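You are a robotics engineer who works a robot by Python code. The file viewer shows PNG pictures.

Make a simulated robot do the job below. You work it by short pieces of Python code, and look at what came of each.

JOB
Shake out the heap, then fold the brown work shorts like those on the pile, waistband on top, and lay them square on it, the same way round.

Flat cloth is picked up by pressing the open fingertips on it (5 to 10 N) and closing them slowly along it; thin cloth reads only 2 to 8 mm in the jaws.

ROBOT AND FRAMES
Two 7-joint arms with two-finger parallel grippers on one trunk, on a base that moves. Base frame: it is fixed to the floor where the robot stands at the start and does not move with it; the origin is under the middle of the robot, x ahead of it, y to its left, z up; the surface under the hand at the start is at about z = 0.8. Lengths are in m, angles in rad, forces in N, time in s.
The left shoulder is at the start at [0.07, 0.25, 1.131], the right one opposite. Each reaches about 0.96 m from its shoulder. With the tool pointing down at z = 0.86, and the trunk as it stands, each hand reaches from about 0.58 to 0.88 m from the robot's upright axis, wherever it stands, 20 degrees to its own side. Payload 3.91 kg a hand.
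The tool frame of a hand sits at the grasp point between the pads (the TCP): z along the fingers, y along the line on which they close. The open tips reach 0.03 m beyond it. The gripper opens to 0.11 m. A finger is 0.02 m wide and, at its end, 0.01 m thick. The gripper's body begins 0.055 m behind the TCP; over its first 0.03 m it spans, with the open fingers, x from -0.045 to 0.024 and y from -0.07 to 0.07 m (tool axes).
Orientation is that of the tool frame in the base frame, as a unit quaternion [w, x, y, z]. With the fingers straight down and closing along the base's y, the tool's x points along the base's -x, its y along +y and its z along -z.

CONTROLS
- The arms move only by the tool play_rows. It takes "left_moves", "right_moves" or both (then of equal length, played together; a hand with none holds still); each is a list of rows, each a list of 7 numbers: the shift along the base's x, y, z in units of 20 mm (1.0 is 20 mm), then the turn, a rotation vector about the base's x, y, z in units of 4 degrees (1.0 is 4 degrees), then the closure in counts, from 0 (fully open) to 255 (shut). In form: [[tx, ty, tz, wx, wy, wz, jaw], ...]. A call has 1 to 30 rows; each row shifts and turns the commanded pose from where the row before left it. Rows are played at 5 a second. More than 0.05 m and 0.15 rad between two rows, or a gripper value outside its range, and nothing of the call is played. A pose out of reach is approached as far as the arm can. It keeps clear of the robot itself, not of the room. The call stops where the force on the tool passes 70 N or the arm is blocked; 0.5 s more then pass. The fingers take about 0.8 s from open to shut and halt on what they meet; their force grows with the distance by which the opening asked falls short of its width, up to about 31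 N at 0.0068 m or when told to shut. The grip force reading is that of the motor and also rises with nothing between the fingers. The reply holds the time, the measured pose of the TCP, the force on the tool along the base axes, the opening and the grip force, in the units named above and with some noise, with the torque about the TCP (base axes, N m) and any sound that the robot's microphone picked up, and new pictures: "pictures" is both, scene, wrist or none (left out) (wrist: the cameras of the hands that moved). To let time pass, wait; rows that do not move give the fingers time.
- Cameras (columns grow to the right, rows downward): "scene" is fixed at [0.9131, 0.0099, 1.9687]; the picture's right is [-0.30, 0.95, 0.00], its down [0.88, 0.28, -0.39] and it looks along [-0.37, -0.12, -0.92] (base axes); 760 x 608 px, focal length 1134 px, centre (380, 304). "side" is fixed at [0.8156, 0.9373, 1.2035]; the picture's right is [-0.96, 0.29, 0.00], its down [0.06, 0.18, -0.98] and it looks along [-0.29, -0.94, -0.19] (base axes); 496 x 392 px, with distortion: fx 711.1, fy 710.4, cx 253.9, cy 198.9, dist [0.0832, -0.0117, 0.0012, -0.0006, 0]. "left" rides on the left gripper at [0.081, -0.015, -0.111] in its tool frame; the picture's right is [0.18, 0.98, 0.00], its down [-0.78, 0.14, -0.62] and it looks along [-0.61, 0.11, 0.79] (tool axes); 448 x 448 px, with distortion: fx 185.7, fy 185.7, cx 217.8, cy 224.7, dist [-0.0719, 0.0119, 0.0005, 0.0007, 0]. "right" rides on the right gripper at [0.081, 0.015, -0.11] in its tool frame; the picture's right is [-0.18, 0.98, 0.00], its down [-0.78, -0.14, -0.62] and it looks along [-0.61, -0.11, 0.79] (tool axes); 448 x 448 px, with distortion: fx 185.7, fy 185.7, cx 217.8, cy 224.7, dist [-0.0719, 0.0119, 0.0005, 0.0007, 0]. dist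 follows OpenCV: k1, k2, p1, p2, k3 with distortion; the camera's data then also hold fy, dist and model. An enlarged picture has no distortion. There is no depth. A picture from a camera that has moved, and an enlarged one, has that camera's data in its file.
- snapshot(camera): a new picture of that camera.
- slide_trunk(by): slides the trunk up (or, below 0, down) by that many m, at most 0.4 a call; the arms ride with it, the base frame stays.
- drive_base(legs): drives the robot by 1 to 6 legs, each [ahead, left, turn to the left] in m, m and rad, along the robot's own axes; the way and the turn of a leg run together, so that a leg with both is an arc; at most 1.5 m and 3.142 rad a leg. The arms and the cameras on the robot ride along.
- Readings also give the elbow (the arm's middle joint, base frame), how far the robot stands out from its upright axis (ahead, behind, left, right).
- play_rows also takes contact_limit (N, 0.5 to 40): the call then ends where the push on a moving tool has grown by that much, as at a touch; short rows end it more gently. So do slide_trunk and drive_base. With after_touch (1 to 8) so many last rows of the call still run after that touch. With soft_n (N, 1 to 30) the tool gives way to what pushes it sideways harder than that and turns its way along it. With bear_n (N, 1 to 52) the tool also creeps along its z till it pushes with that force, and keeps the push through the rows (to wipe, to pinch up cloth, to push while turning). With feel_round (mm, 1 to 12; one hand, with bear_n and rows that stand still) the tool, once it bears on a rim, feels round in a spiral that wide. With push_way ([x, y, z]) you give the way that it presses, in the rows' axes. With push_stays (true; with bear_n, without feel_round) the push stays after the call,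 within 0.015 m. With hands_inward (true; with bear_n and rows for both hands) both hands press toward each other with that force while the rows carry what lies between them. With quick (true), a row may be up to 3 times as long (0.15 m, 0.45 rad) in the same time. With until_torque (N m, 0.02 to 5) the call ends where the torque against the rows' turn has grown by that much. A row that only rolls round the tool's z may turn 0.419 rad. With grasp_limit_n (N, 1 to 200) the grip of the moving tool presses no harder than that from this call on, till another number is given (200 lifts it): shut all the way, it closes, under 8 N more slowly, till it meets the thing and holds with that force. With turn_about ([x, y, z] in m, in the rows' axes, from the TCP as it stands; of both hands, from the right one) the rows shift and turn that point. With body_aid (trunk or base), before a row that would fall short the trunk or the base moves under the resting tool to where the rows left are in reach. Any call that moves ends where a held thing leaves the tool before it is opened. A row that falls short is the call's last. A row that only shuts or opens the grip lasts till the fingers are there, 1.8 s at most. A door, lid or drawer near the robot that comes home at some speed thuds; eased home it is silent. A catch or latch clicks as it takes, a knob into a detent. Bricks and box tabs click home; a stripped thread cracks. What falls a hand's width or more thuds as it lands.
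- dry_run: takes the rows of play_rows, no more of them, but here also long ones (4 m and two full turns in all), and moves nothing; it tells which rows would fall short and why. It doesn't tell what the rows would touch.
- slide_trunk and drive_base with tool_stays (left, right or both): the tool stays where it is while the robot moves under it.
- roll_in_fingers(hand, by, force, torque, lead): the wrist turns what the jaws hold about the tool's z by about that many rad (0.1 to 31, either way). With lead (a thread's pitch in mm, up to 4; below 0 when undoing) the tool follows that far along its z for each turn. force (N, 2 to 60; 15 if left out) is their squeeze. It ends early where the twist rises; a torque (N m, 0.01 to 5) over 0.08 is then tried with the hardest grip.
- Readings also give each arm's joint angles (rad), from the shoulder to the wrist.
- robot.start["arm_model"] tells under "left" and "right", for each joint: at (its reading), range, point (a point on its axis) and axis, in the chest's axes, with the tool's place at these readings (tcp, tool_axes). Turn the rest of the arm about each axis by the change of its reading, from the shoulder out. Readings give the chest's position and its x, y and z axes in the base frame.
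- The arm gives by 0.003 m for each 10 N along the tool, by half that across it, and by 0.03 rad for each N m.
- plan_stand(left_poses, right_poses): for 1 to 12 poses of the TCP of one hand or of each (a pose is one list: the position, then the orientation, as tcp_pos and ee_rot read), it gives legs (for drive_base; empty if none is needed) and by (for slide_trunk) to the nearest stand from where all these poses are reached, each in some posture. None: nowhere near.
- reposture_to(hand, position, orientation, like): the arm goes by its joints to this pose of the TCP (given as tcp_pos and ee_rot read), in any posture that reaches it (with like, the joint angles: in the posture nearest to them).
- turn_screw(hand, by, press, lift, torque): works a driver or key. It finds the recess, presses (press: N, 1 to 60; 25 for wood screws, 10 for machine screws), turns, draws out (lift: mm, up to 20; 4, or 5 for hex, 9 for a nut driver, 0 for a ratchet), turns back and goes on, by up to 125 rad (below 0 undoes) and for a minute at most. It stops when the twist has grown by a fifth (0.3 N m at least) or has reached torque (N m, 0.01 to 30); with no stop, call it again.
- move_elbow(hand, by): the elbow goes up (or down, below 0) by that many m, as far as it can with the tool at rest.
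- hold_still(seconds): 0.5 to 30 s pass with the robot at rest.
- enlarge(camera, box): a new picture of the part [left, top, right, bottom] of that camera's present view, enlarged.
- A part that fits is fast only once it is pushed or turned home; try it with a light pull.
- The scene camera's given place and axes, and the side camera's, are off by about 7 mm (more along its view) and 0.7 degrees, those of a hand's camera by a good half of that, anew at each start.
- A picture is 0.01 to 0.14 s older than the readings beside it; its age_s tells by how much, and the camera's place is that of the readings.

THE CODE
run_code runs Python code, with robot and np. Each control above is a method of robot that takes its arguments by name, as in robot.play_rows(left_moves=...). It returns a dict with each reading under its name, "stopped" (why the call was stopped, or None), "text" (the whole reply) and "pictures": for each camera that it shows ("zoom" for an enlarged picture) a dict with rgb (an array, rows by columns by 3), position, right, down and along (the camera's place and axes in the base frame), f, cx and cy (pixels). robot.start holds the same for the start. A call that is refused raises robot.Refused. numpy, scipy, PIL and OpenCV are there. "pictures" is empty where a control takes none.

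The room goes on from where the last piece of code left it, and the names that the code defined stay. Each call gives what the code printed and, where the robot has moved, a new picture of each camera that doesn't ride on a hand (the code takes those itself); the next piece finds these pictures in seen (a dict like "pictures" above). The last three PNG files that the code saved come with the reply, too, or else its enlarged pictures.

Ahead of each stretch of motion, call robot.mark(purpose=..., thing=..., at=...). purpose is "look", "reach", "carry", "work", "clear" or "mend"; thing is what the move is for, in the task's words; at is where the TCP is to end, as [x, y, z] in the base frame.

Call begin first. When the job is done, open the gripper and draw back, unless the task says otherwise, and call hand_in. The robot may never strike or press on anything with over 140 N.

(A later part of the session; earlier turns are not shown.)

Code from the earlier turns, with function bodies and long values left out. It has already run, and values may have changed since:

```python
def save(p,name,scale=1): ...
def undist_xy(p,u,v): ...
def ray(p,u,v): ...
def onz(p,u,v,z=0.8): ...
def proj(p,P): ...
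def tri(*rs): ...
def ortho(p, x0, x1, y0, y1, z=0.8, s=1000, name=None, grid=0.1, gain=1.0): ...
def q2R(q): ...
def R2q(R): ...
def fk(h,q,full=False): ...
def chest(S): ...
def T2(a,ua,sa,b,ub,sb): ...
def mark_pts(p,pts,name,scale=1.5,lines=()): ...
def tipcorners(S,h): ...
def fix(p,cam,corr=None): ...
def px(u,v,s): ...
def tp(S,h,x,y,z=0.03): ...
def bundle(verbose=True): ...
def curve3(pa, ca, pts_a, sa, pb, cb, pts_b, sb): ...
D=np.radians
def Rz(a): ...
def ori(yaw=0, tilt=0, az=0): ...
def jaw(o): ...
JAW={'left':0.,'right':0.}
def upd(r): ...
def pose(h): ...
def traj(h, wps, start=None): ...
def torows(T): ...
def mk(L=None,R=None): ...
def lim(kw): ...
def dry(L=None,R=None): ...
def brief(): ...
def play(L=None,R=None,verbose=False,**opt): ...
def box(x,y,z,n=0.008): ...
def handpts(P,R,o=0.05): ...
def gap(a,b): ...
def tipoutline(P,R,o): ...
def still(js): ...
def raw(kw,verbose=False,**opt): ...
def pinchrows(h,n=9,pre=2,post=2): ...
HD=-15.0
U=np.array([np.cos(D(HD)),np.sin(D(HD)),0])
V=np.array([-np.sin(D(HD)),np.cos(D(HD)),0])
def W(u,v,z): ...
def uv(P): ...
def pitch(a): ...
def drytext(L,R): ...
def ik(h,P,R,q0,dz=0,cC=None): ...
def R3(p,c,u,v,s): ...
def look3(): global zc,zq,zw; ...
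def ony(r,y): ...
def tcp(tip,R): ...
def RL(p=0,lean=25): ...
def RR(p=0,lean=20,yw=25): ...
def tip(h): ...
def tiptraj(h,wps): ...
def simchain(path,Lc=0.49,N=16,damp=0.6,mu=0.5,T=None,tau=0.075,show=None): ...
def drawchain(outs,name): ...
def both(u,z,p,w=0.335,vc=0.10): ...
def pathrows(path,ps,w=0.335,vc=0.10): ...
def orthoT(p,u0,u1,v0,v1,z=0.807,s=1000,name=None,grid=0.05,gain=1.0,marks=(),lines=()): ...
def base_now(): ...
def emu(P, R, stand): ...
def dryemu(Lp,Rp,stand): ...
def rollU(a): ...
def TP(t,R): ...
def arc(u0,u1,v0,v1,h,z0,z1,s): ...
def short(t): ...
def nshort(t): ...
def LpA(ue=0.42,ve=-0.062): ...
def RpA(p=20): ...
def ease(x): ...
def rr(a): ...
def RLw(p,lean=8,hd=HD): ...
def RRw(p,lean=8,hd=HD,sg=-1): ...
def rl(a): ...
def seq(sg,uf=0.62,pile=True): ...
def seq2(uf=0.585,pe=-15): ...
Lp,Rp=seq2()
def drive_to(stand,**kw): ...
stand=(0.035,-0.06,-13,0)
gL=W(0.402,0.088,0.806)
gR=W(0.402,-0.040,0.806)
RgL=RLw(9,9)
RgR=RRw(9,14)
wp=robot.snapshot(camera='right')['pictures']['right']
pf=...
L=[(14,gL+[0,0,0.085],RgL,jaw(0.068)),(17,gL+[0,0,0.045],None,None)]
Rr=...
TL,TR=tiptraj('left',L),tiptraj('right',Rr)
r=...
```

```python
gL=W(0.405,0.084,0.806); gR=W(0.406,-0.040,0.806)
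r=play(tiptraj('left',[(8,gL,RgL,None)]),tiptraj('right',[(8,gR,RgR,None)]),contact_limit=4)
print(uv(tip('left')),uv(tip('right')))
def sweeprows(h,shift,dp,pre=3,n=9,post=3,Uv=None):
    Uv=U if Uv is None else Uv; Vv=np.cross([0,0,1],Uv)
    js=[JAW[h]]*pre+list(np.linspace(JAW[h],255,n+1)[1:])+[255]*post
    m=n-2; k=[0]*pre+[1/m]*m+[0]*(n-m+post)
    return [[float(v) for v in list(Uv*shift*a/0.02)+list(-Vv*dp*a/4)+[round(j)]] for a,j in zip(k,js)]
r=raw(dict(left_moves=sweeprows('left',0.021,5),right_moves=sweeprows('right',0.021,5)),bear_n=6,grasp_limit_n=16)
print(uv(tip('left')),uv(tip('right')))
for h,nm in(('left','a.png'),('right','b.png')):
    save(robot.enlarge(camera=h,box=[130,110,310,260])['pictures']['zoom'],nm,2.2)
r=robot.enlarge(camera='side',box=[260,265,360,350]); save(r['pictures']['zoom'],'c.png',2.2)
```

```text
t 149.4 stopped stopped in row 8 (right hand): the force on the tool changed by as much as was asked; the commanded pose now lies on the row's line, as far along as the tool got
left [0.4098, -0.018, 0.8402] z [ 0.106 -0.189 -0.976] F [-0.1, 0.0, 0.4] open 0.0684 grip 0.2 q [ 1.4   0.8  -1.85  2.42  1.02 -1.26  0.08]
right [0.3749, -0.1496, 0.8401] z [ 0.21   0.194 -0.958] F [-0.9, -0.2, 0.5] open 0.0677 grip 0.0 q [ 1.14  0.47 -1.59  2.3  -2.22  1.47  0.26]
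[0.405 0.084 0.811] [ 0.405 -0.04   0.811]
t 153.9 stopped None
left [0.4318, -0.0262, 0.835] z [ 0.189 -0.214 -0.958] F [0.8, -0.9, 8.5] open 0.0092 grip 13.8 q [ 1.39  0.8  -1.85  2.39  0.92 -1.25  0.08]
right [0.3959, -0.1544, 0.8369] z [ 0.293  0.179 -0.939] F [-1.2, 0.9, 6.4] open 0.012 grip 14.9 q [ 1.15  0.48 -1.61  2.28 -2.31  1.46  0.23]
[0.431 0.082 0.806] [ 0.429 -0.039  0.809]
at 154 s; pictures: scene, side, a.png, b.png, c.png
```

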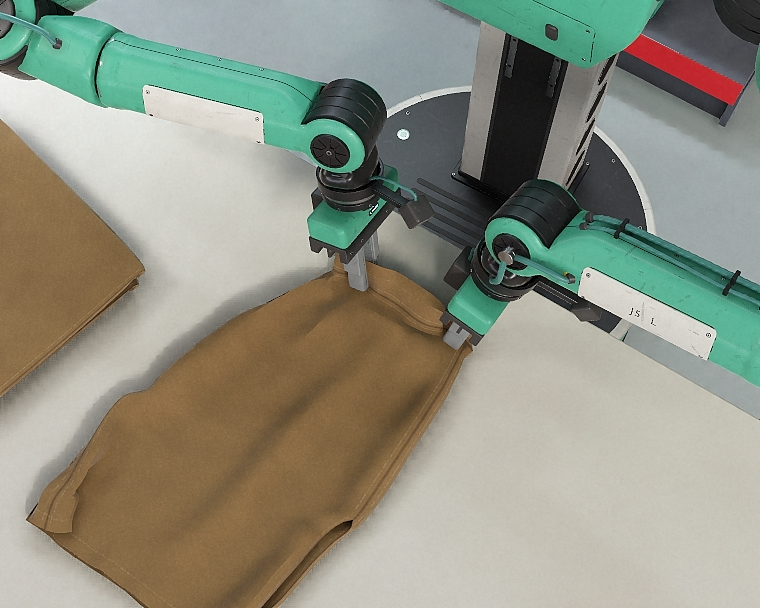

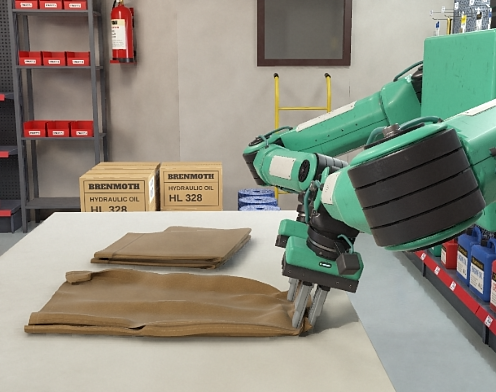

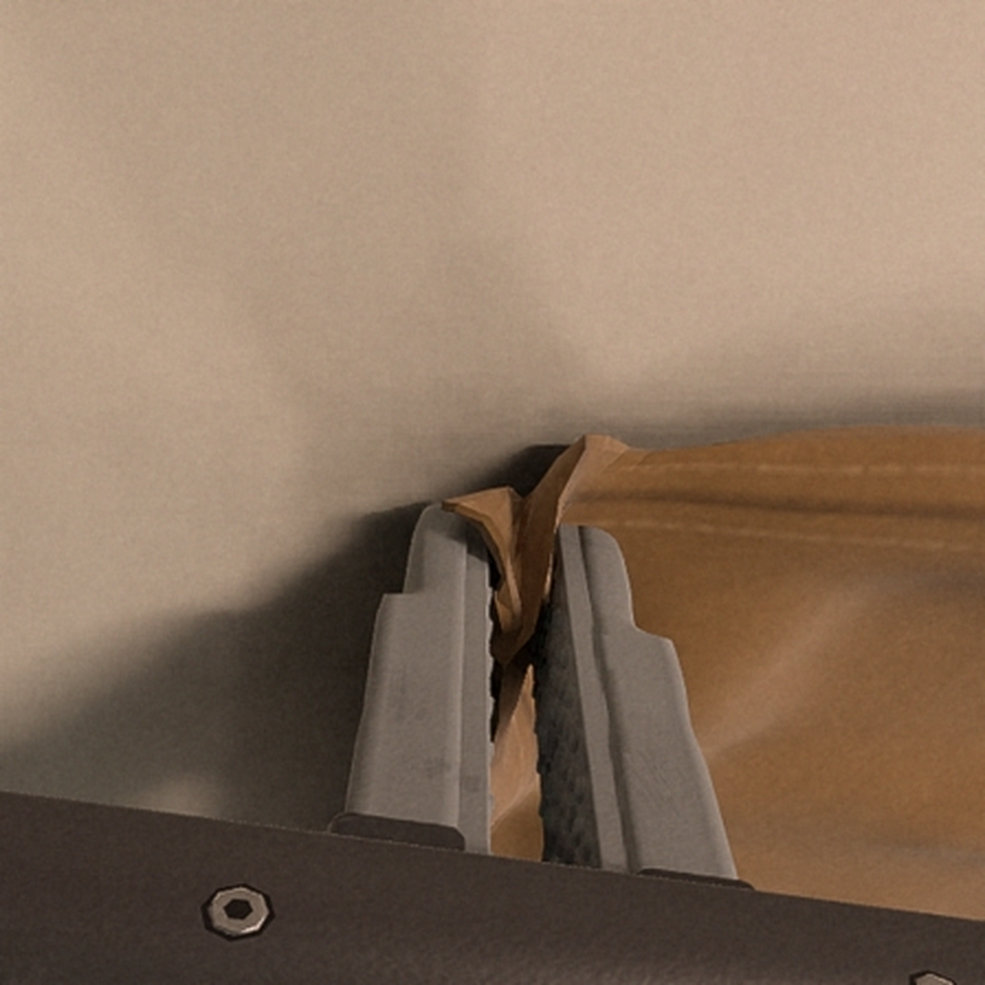

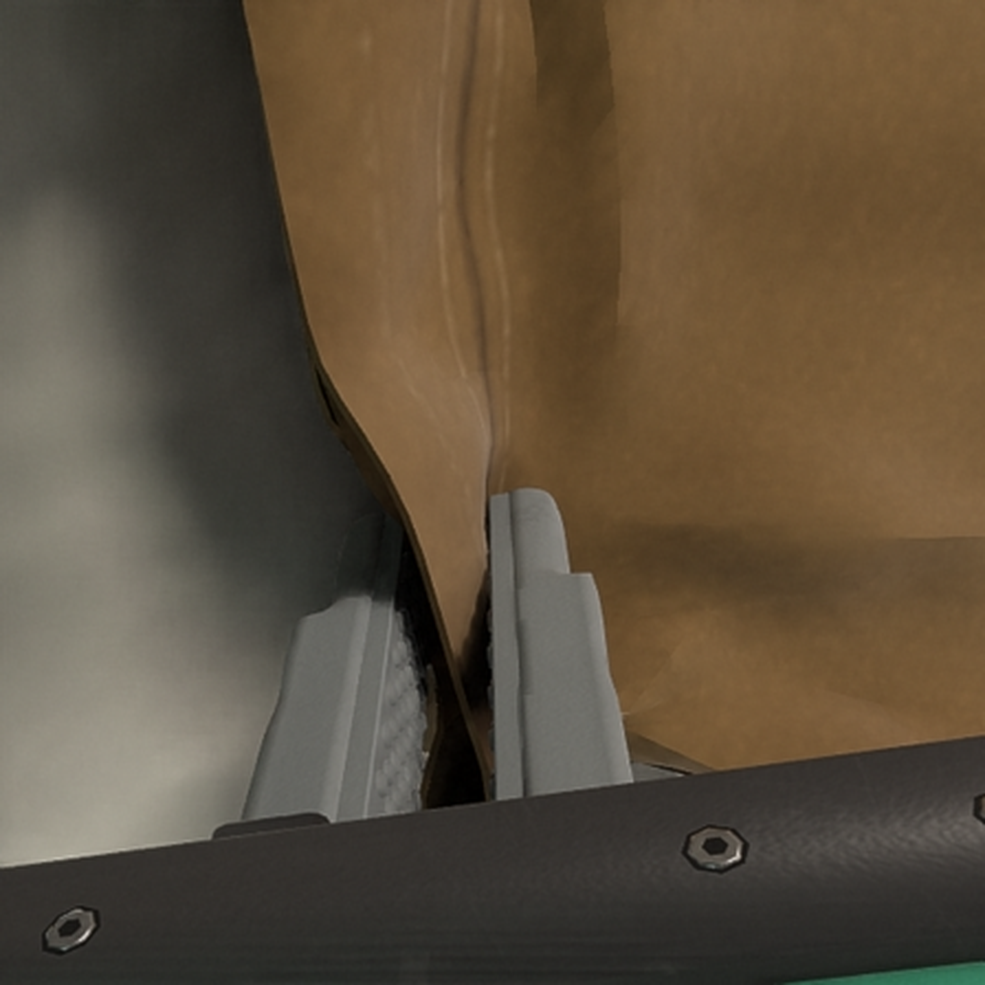

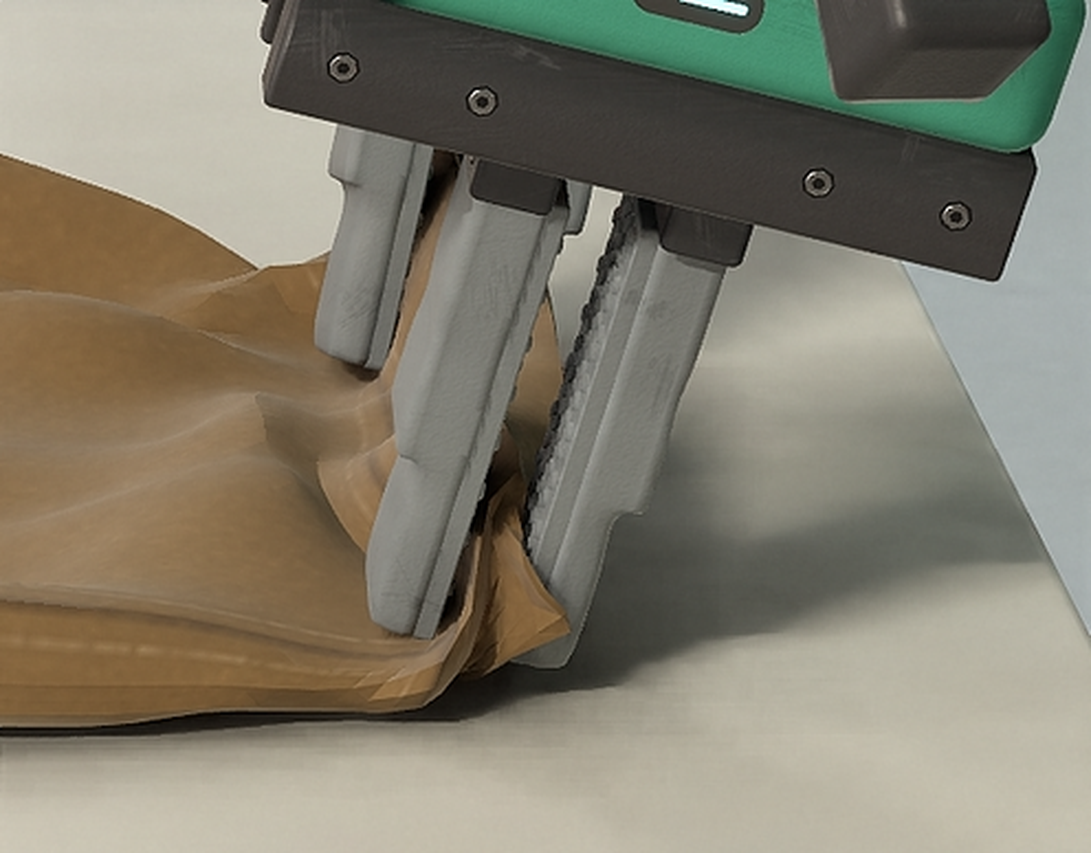

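```python
tl=uv(tip('left')); tr=uv(tip('right'))
pp=[(3,0.434,0.84,12),(7,0.452,0.94,6),(11,0.505,1.025,3),(14,0.565,1.035,0)]
L=[(i,W(u+0.001,tl[1]+0.001,z),RLw(p,9),None) for i,u,z,p in pp]; Rr=[(i,W(u,tr[1],z+0.002),RRw(p,14),None) for i,u,z,p in pp]
TL,TR=tiptraj('left',L),tiptraj('right',Rr)
r=dry(TL,TR)
if 'every row is in reach' in r['text']:
    robot.mark(purpose='work',thing='fold the waistband over the legs',at=[float(v) for v in W(0.79,0.083,0.86)])
    r=play(TL,TR)
    s4=robot.snapshot(camera='scene')['pictures']['scene']
    orthoT(fix(s4,'scene'),0.4,0.92,-0.27,0.2,z=0.812,s=1700,name='a.png',grid=0.05)
    r=robot.enlarge(camera='side',box=[30,100,330,350]); save(r['pictures']['zoom'],'b.png',2.4)
    save(robot.enlarge(camera='right',box=[100,20,340,260])['pictures']['zoom'],'c.png',2)
```

```text
{'left_moves': (14, np.float64(0.0292), np.float64(0.026)), 'right_moves': (14, np.float64(0.0292), np.float64(0.026))}
every row is in reach
t 157.3 stopped None
left [0.5683, -0.0611, 1.0623] z [-0.043 -0.154 -0.987] F [-0.7, -1.4, -0.5] open 0.0061 grip 14.4 q [ 1.75  0.7  -1.52  1.89  1.82 -1.53 -0.39]
right [0.5335, -0.1914, 1.0647] z [ 0.057  0.229 -0.972] F [-0.7, 1.1, -0.3] open 0.0066 grip 14.0 q [ 1.49  0.42 -1.2   1.82 -1.52  1.68 -0.14]
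at 158 s; pictures: scene, side, a.png, b.png, c.png
```

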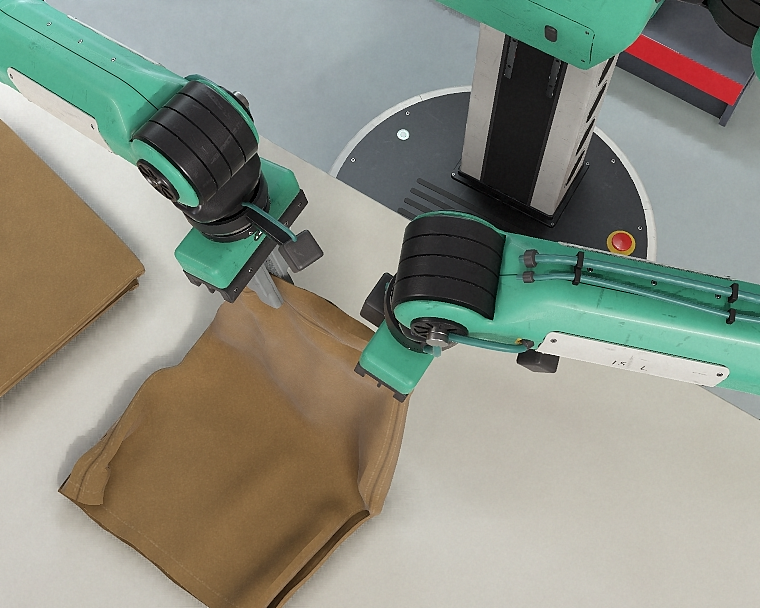

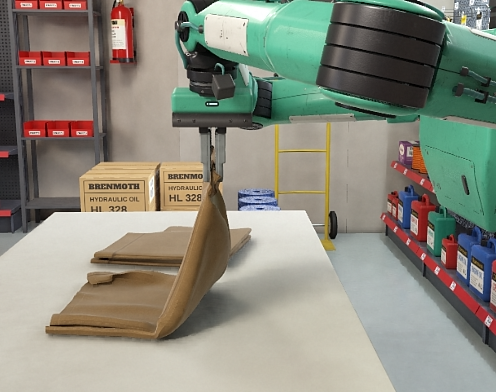

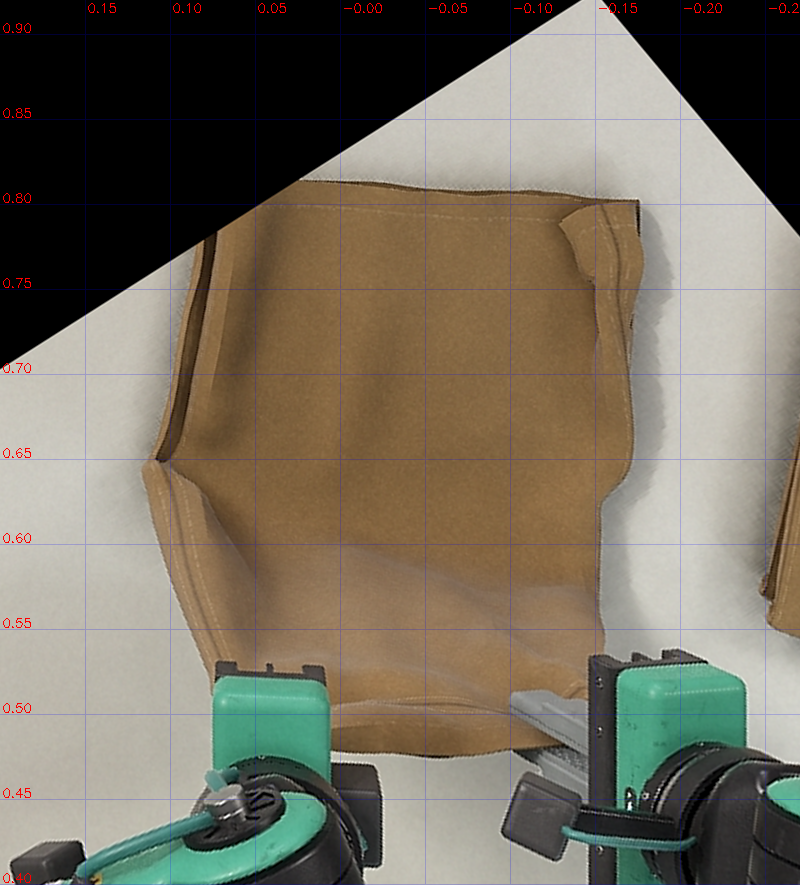

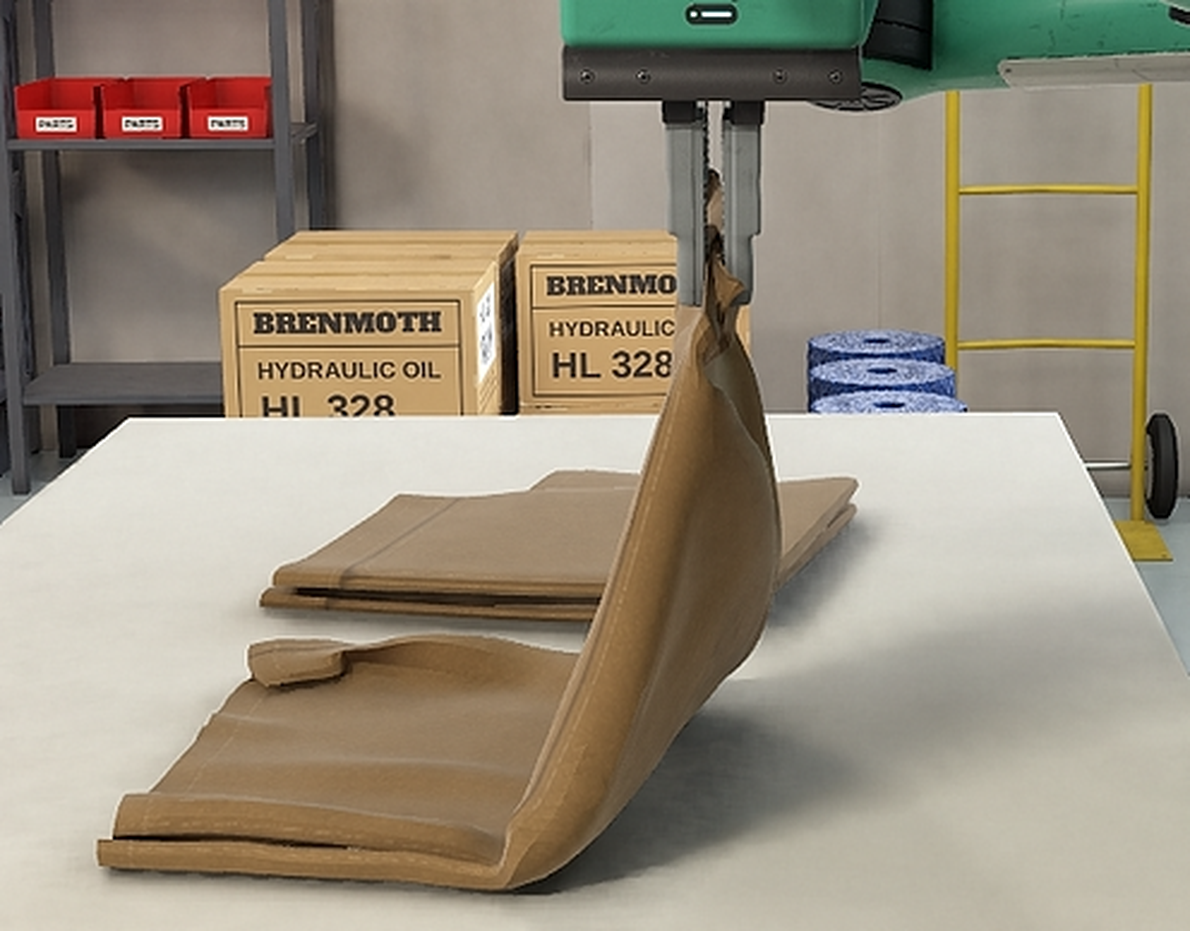

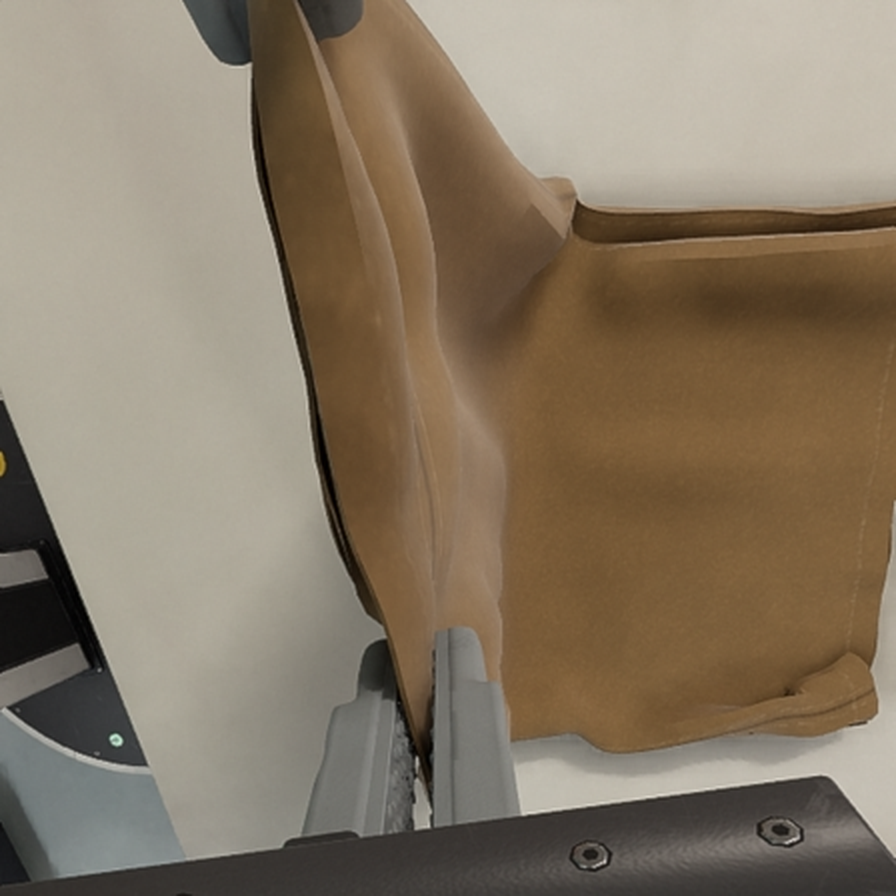

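```python
b=uv(base_now()[0])
r=drive_to((b[0]+0.06,b[1],base_now()[1]))
tl=uv(tip('left')); tr=uv(tip('right')); print(tl,tr)
hd=HD-3
pp=[(2,0.650,1.012,-3,0.0),(7,0.722,0.938,-10,0.4),(12,0.792,0.872,-17,0.8),(15,0.828,0.845,-20,0.95),(17,0.842,0.838,-20,1)]
L=[(i,W(u+0.002,tl[1]-0.006*k,z),RLw(p,9,HD-3*k),None) for i,u,z,p,k in pp]; Rr=[(i,W(u-0.008*k,tr[1]-0.006*k,z+0.001),RRw(p,14,HD-3*k),None) for i,u,z,p,k in pp]
TL,TR=tiptraj('left',L),tiptraj('right',Rr)
r=dry(TL,TR)
if 'every row is in reach' in r['text']:
    r=play(TL,TR)
    s4=robot.snapshot(camera='scene')['pictures']['scene']
    orthoT(fix(s4,'scene'),0.5,0.95,-0.27,0.2,z=0.825,s=1900,name='a.png',grid=0.05)
    r=robot.enlarge(camera='side',box=[0,200,220,350]); save(r['pictures']['zoom'],'b.png',2.4)
    save(robot.snapshot(camera='left')['pictures']['left'],'c.png',2)
```

```text
t 159.5 stopped None
left [0.6265, -0.0769, 1.0623] z [-0.043 -0.154 -0.987] F [-0.6, -1.0, -0.6] open 0.0061 grip 14.4 q [ 1.75  0.7  -1.52  1.89  1.82 -1.53 -0.39]
right [0.5918, -0.2071, 1.0645] z [ 0.058  0.227 -0.972] F [-0.8, 1.4, -0.1] open 0.0066 grip 14.6 q [ 1.49  0.42 -1.2   1.82 -1.52  1.68 -0.14]
[ 0.095 -0.058  0.   ] -12.547775713365029
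[0.625 0.083 1.033] [ 0.625 -0.04   1.035]
{'left_moves': (17, np.float64(0.022), np.float64(0.025)), 'right_moves': (17, np.float64(0.0215), np.float64(0.025))}
left hand would fall short: row 17 (row 17: joint 4 at its end (1 is at the shoulder); short by 0.006 m and 0.0 rad; the last pose is in reach with the trunk moved by -0.05 m; with body_aid the robot looks for a place from which the rows are in reach)
at 160 s; pictures: scene, side
```

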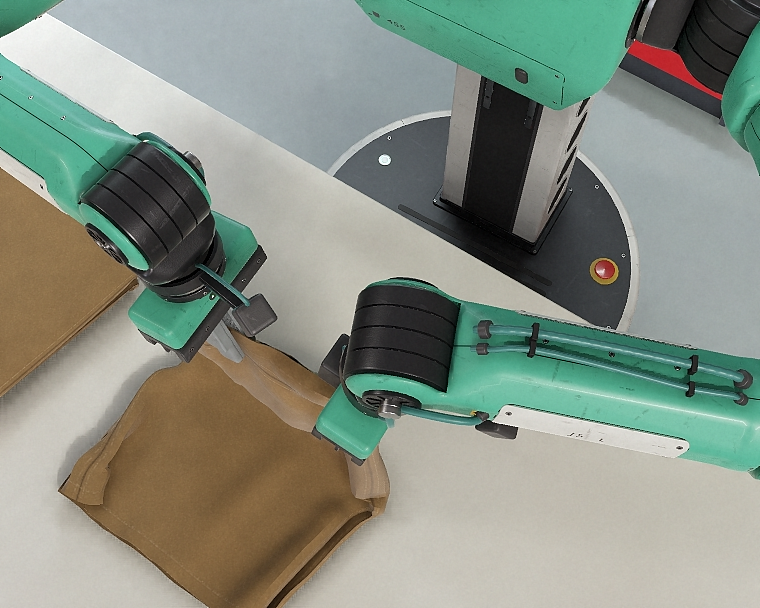

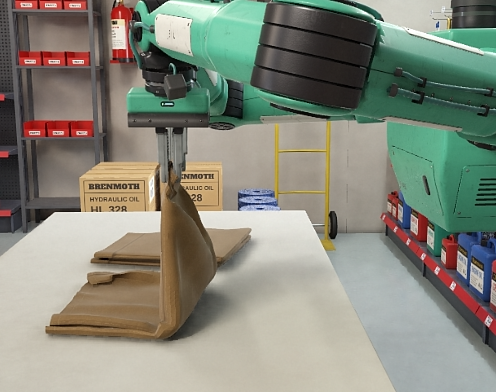

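```python
pp=[(2,0.650,1.010,-2,0.0),(7,0.722,0.936,-7,0.4),(12,0.792,0.870,-12,0.8),(15,0.828,0.843,-14,0.95),(17,0.842,0.835,-14,1)]
L=[(i,W(u+0.002,tl[1]-0.006*k,z),RLw(p,9,HD-3*k),None) for i,u,z,p,k in pp]; Rr=[(i,W(u-0.008*k,tr[1]-0.006*k,z+0.001),RRw(p,14,HD-3*k),None) for i,u,z,p,k in pp]
TL,TR=tiptraj('left',L),tiptraj('right',Rr)
r=dry(TL,TR)
if 'every row is in reach' in r['text']:
    r=play(TL,TR)
    s4=robot.snapshot(camera='scene')['pictures']['scene']
    orthoT(fix(s4,'scene'),0.5,0.95,-0.27,0.2,z=0.825,s=1900,name='a.png',grid=0.05)
    r=robot.enlarge(camera='side',box=[0,200,220,350]); save(r['pictures']['zoom'],'b.png',2.4)
    save(robot.snapshot(camera='left')['pictures']['left'],'c.png',2)
```

```text
{'left_moves': (17, np.float64(0.0217), np.float64(0.018)), 'right_moves': (17, np.float64(0.0212), np.float64(0.018))}
every row is in reach
t 163.7 stopped None
left [0.8439, -0.1432, 0.8629] z [-0.279 -0.076 -0.957] F [-1.2, -1.5, 0.7] open 0.0061 grip 14.3 q [ 1.45  0.12 -1.62  0.57  1.8  -1.61 -1.2 ]
right [0.7982, -0.2694, 0.8635] z [-0.149  0.307 -0.94 ] F [-0.6, 1.7, 0.3] open 0.0067 grip 15.0 q [ 1.35  0.08 -1.31  0.69 -1.56  1.58 -0.87]
at 164 s; pictures: scene, side, a.png, b.png, c.png
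```

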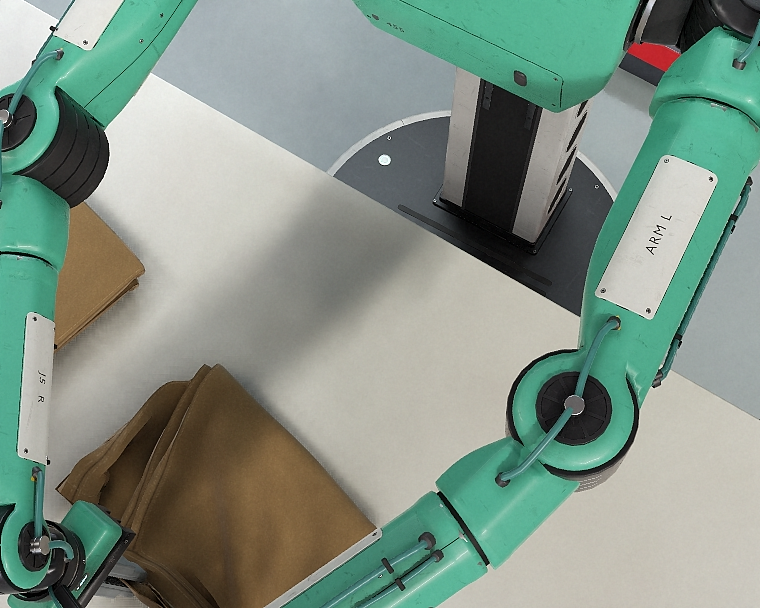

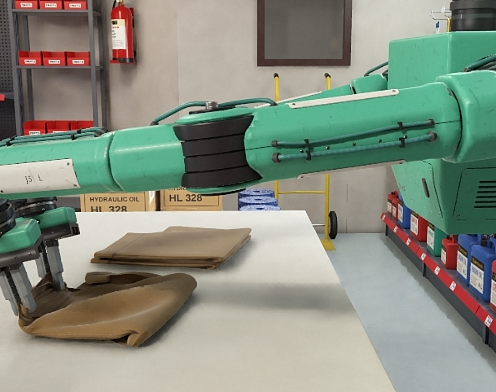

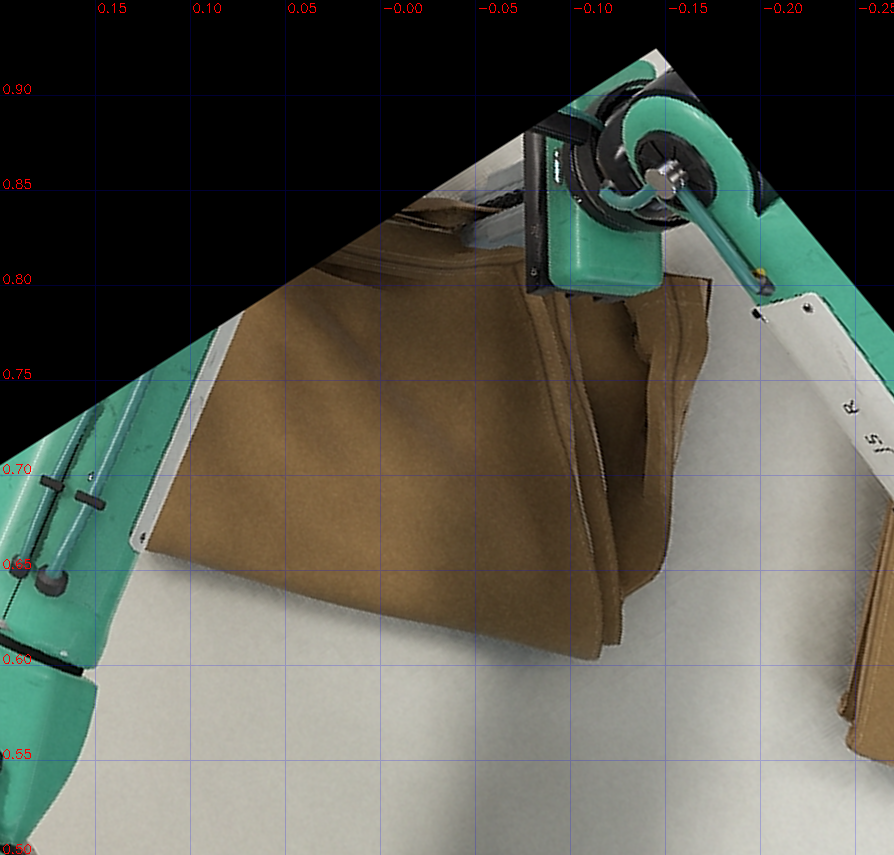

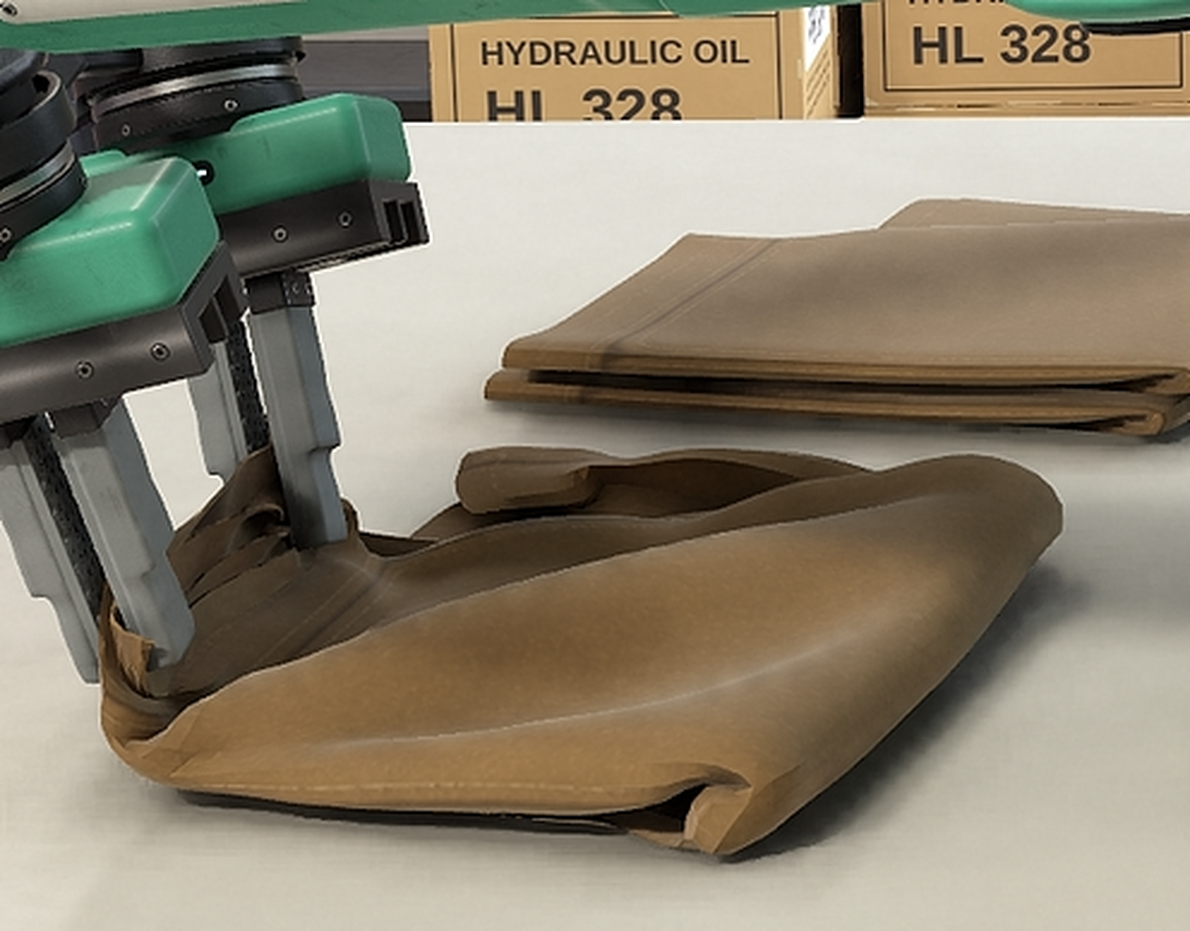

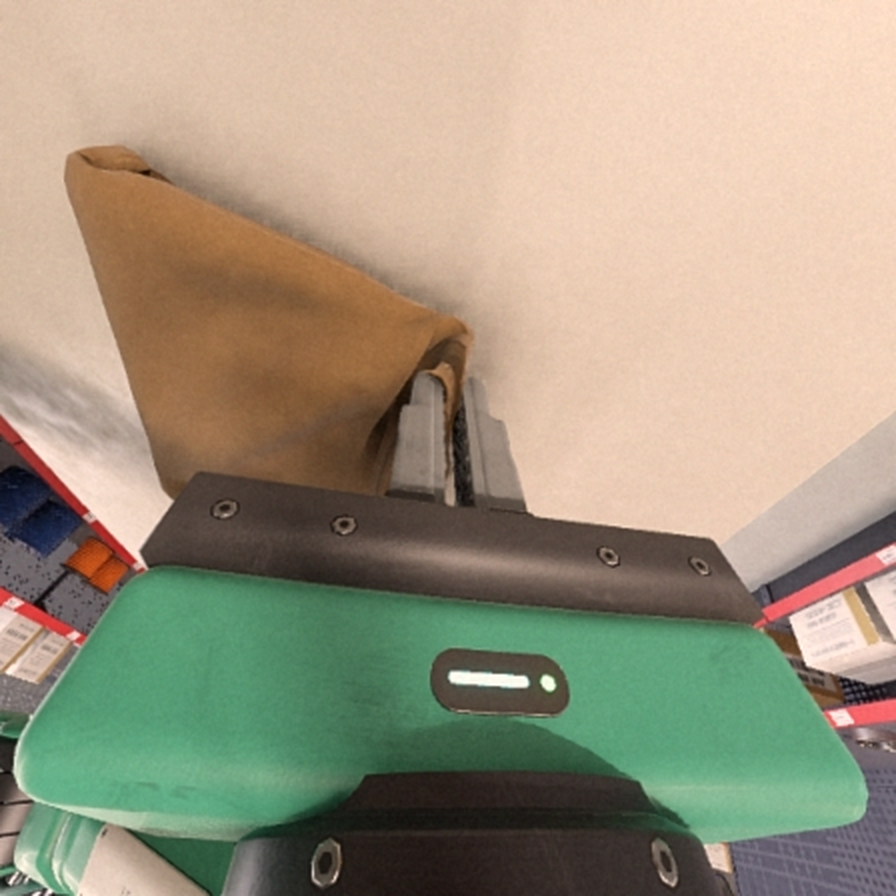

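```python
wl=robot.snapshot(camera='left')['pictures']['left']; wr=robot.snapshot(camera='right')['pictures']['right']; d4=robot.snapshot(camera='side')['pictures']['side']
orthoT(fix(wl,'left'),0.56,0.92,-0.22,0.2,z=0.82,s=2300,name='a.png',grid=0.05)
orthoT(fix(wr,'right'),0.56,0.92,-0.22,0.2,z=0.82,s=2300,name='b.png',grid=0.05)
save(wr,'c.png',2)
print('fold left end',uv(tri(R3(d4,'side',134,341,1),R3(wl,'left',67,165,2))[0]))
print('fold right end',uv(tri(R3(d4,'side',197,283,1),R3(s4,'scene',218,364,1))[0]))
print(uv(tip('left')),uv(tip('right')))
```

```text
fold left end [0.676 0.136 0.82 ]
fold right end [ 0.602 -0.115  0.819]
[0.845 0.076 0.834] [ 0.834 -0.046  0.835]
at 164 s; pictures: a.png, b.png, c.png
```

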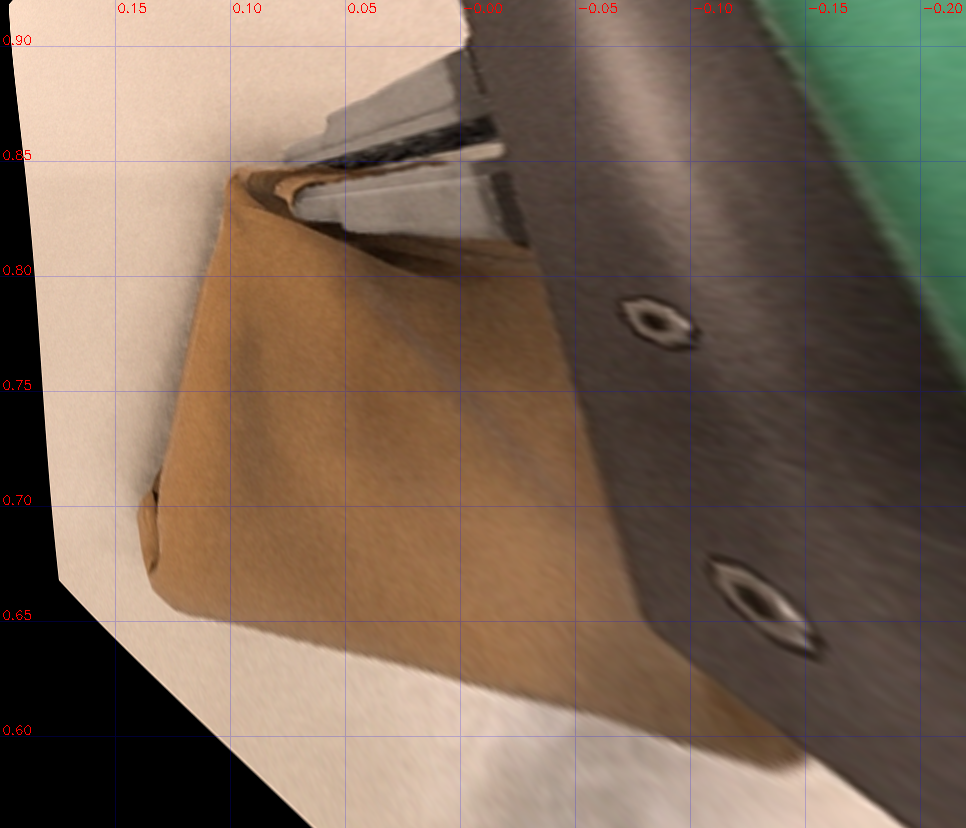

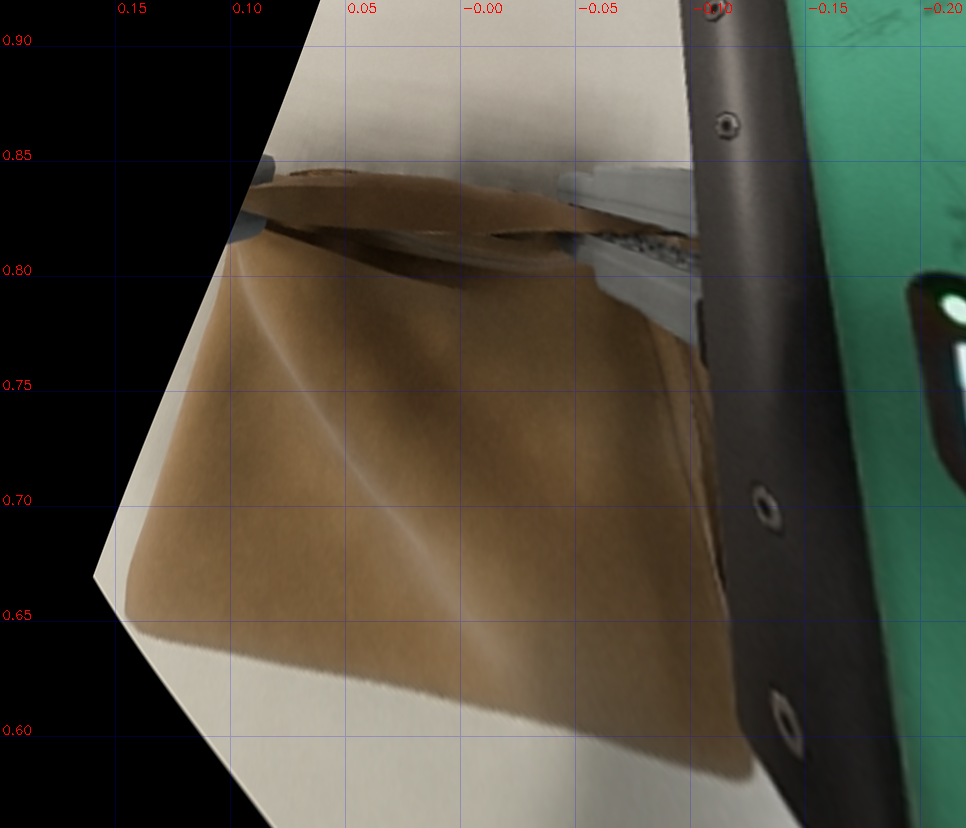

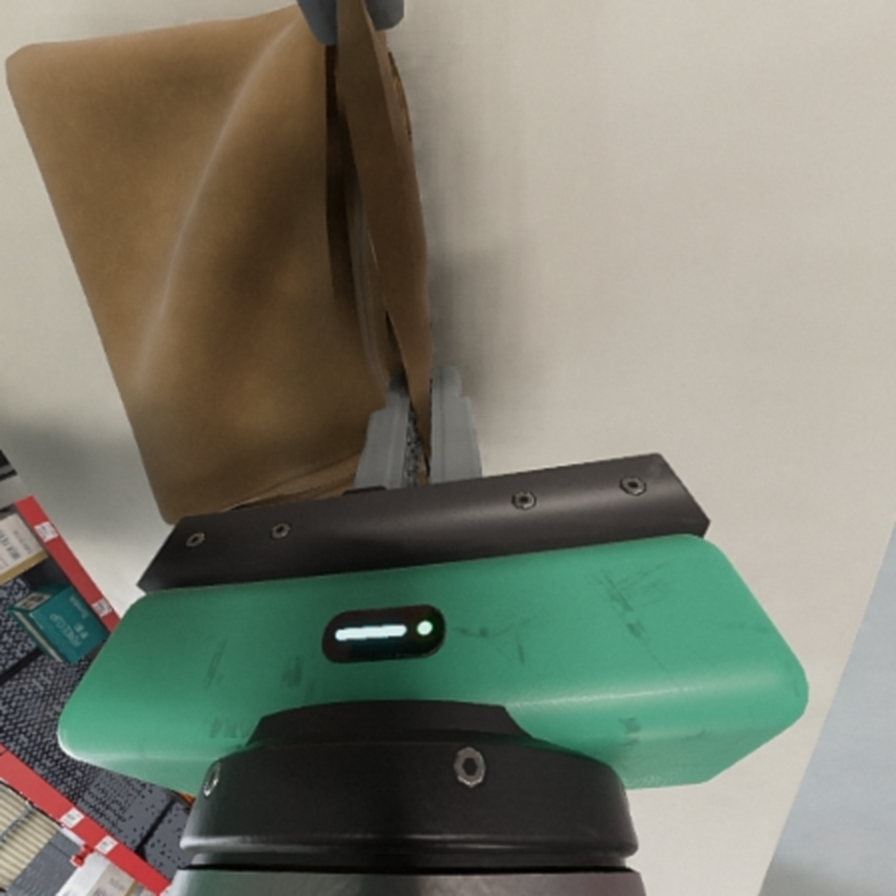

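```python
hd=HD-12.5; A=Rz(-12.5)@U; B=Rz(-12.5)@V
tl=tip('left'); tr=tip('right')
def at(t,da,z,db=0): return np.array([*(t+da*A+db*B)[:2],z])
L=[(4,at(tl,0.020,0.826),RLw(-9,9,hd),None),(8,at(tl,0.040,0.828),RLw(-3,9,hd),jaw(0.045)),(12,at(tl,0.072,0.836),RLw(8,9,hd),None),(15,at(tl,0.076,0.88),RLw(10,9,hd),None),(24,W(0.72,0.11,0.95),RLw(10,9,hd),jaw(0.07))]
Rr=[(4,at(tr,0.003,0.828),RRw(-12,14,hd),None),(8,at(tr,0.023,0.830),RRw(-5,14,hd),jaw(0.045)),(12,at(tr,0.055,0.838),RRw(7,14,hd),None),(15,at(tr,0.06,0.882),RRw(10,14,hd),None),(24,W(0.69,-0.10,0.95),RRw(10,10,hd),jaw(0.07))]
TL,TR=tiptraj('left',L),tiptraj('right',Rr)
r=dry(TL,TR)
if 'every row is in reach' in r['text']:
    robot.mark(purpose='clear',thing='waistband of the folded shorts',at=[float(v) for v in TL[0][-1]])
    r=play(TL,TR)
    wl=robot.snapshot(camera='left')['pictures']['left']; wr=robot.snapshot(camera='right')['pictures']['right']
    orthoT(fix(wl,'left'),0.56,0.95,-0.22,0.2,z=0.82,s=2200,name='a.png',grid=0.05)
    orthoT(fix(wr,'right'),0.56,0.95,-0.22,0.2,z=0.82,s=2200,name='c.png',grid=0.05)
    r=robot.enlarge(camera='side',box=[0,220,220,370]); save(r['pictures']['zoom'],'b.png',2.4)
```

```text
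{'left_moves': (24, np.float64(0.0395), np.float64(0.048)), 'right_moves': (24, np.float64(0.0398), np.float64(0.052))}
every row is in reach
t 169.1 stopped None
left [0.7208, -0.0721, 0.9792] z [ 0.089 -0.218 -0.972] F [-0.2, 0.3, -0.2] open 0.0702 grip 0.1 q [ 1.68  0.7  -1.67  1.73  1.63 -1.3  -0.81]
right [0.6331, -0.2774, 0.9795] z [ 0.238  0.074 -0.968] F [-0.3, 0.4, 0.2] open 0.0701 grip 0.0 q [ 1.46  0.55 -1.38  1.85 -1.8   1.54 -0.05]
at 169 s; pictures: scene, side, a.png, c.png, b.png
```

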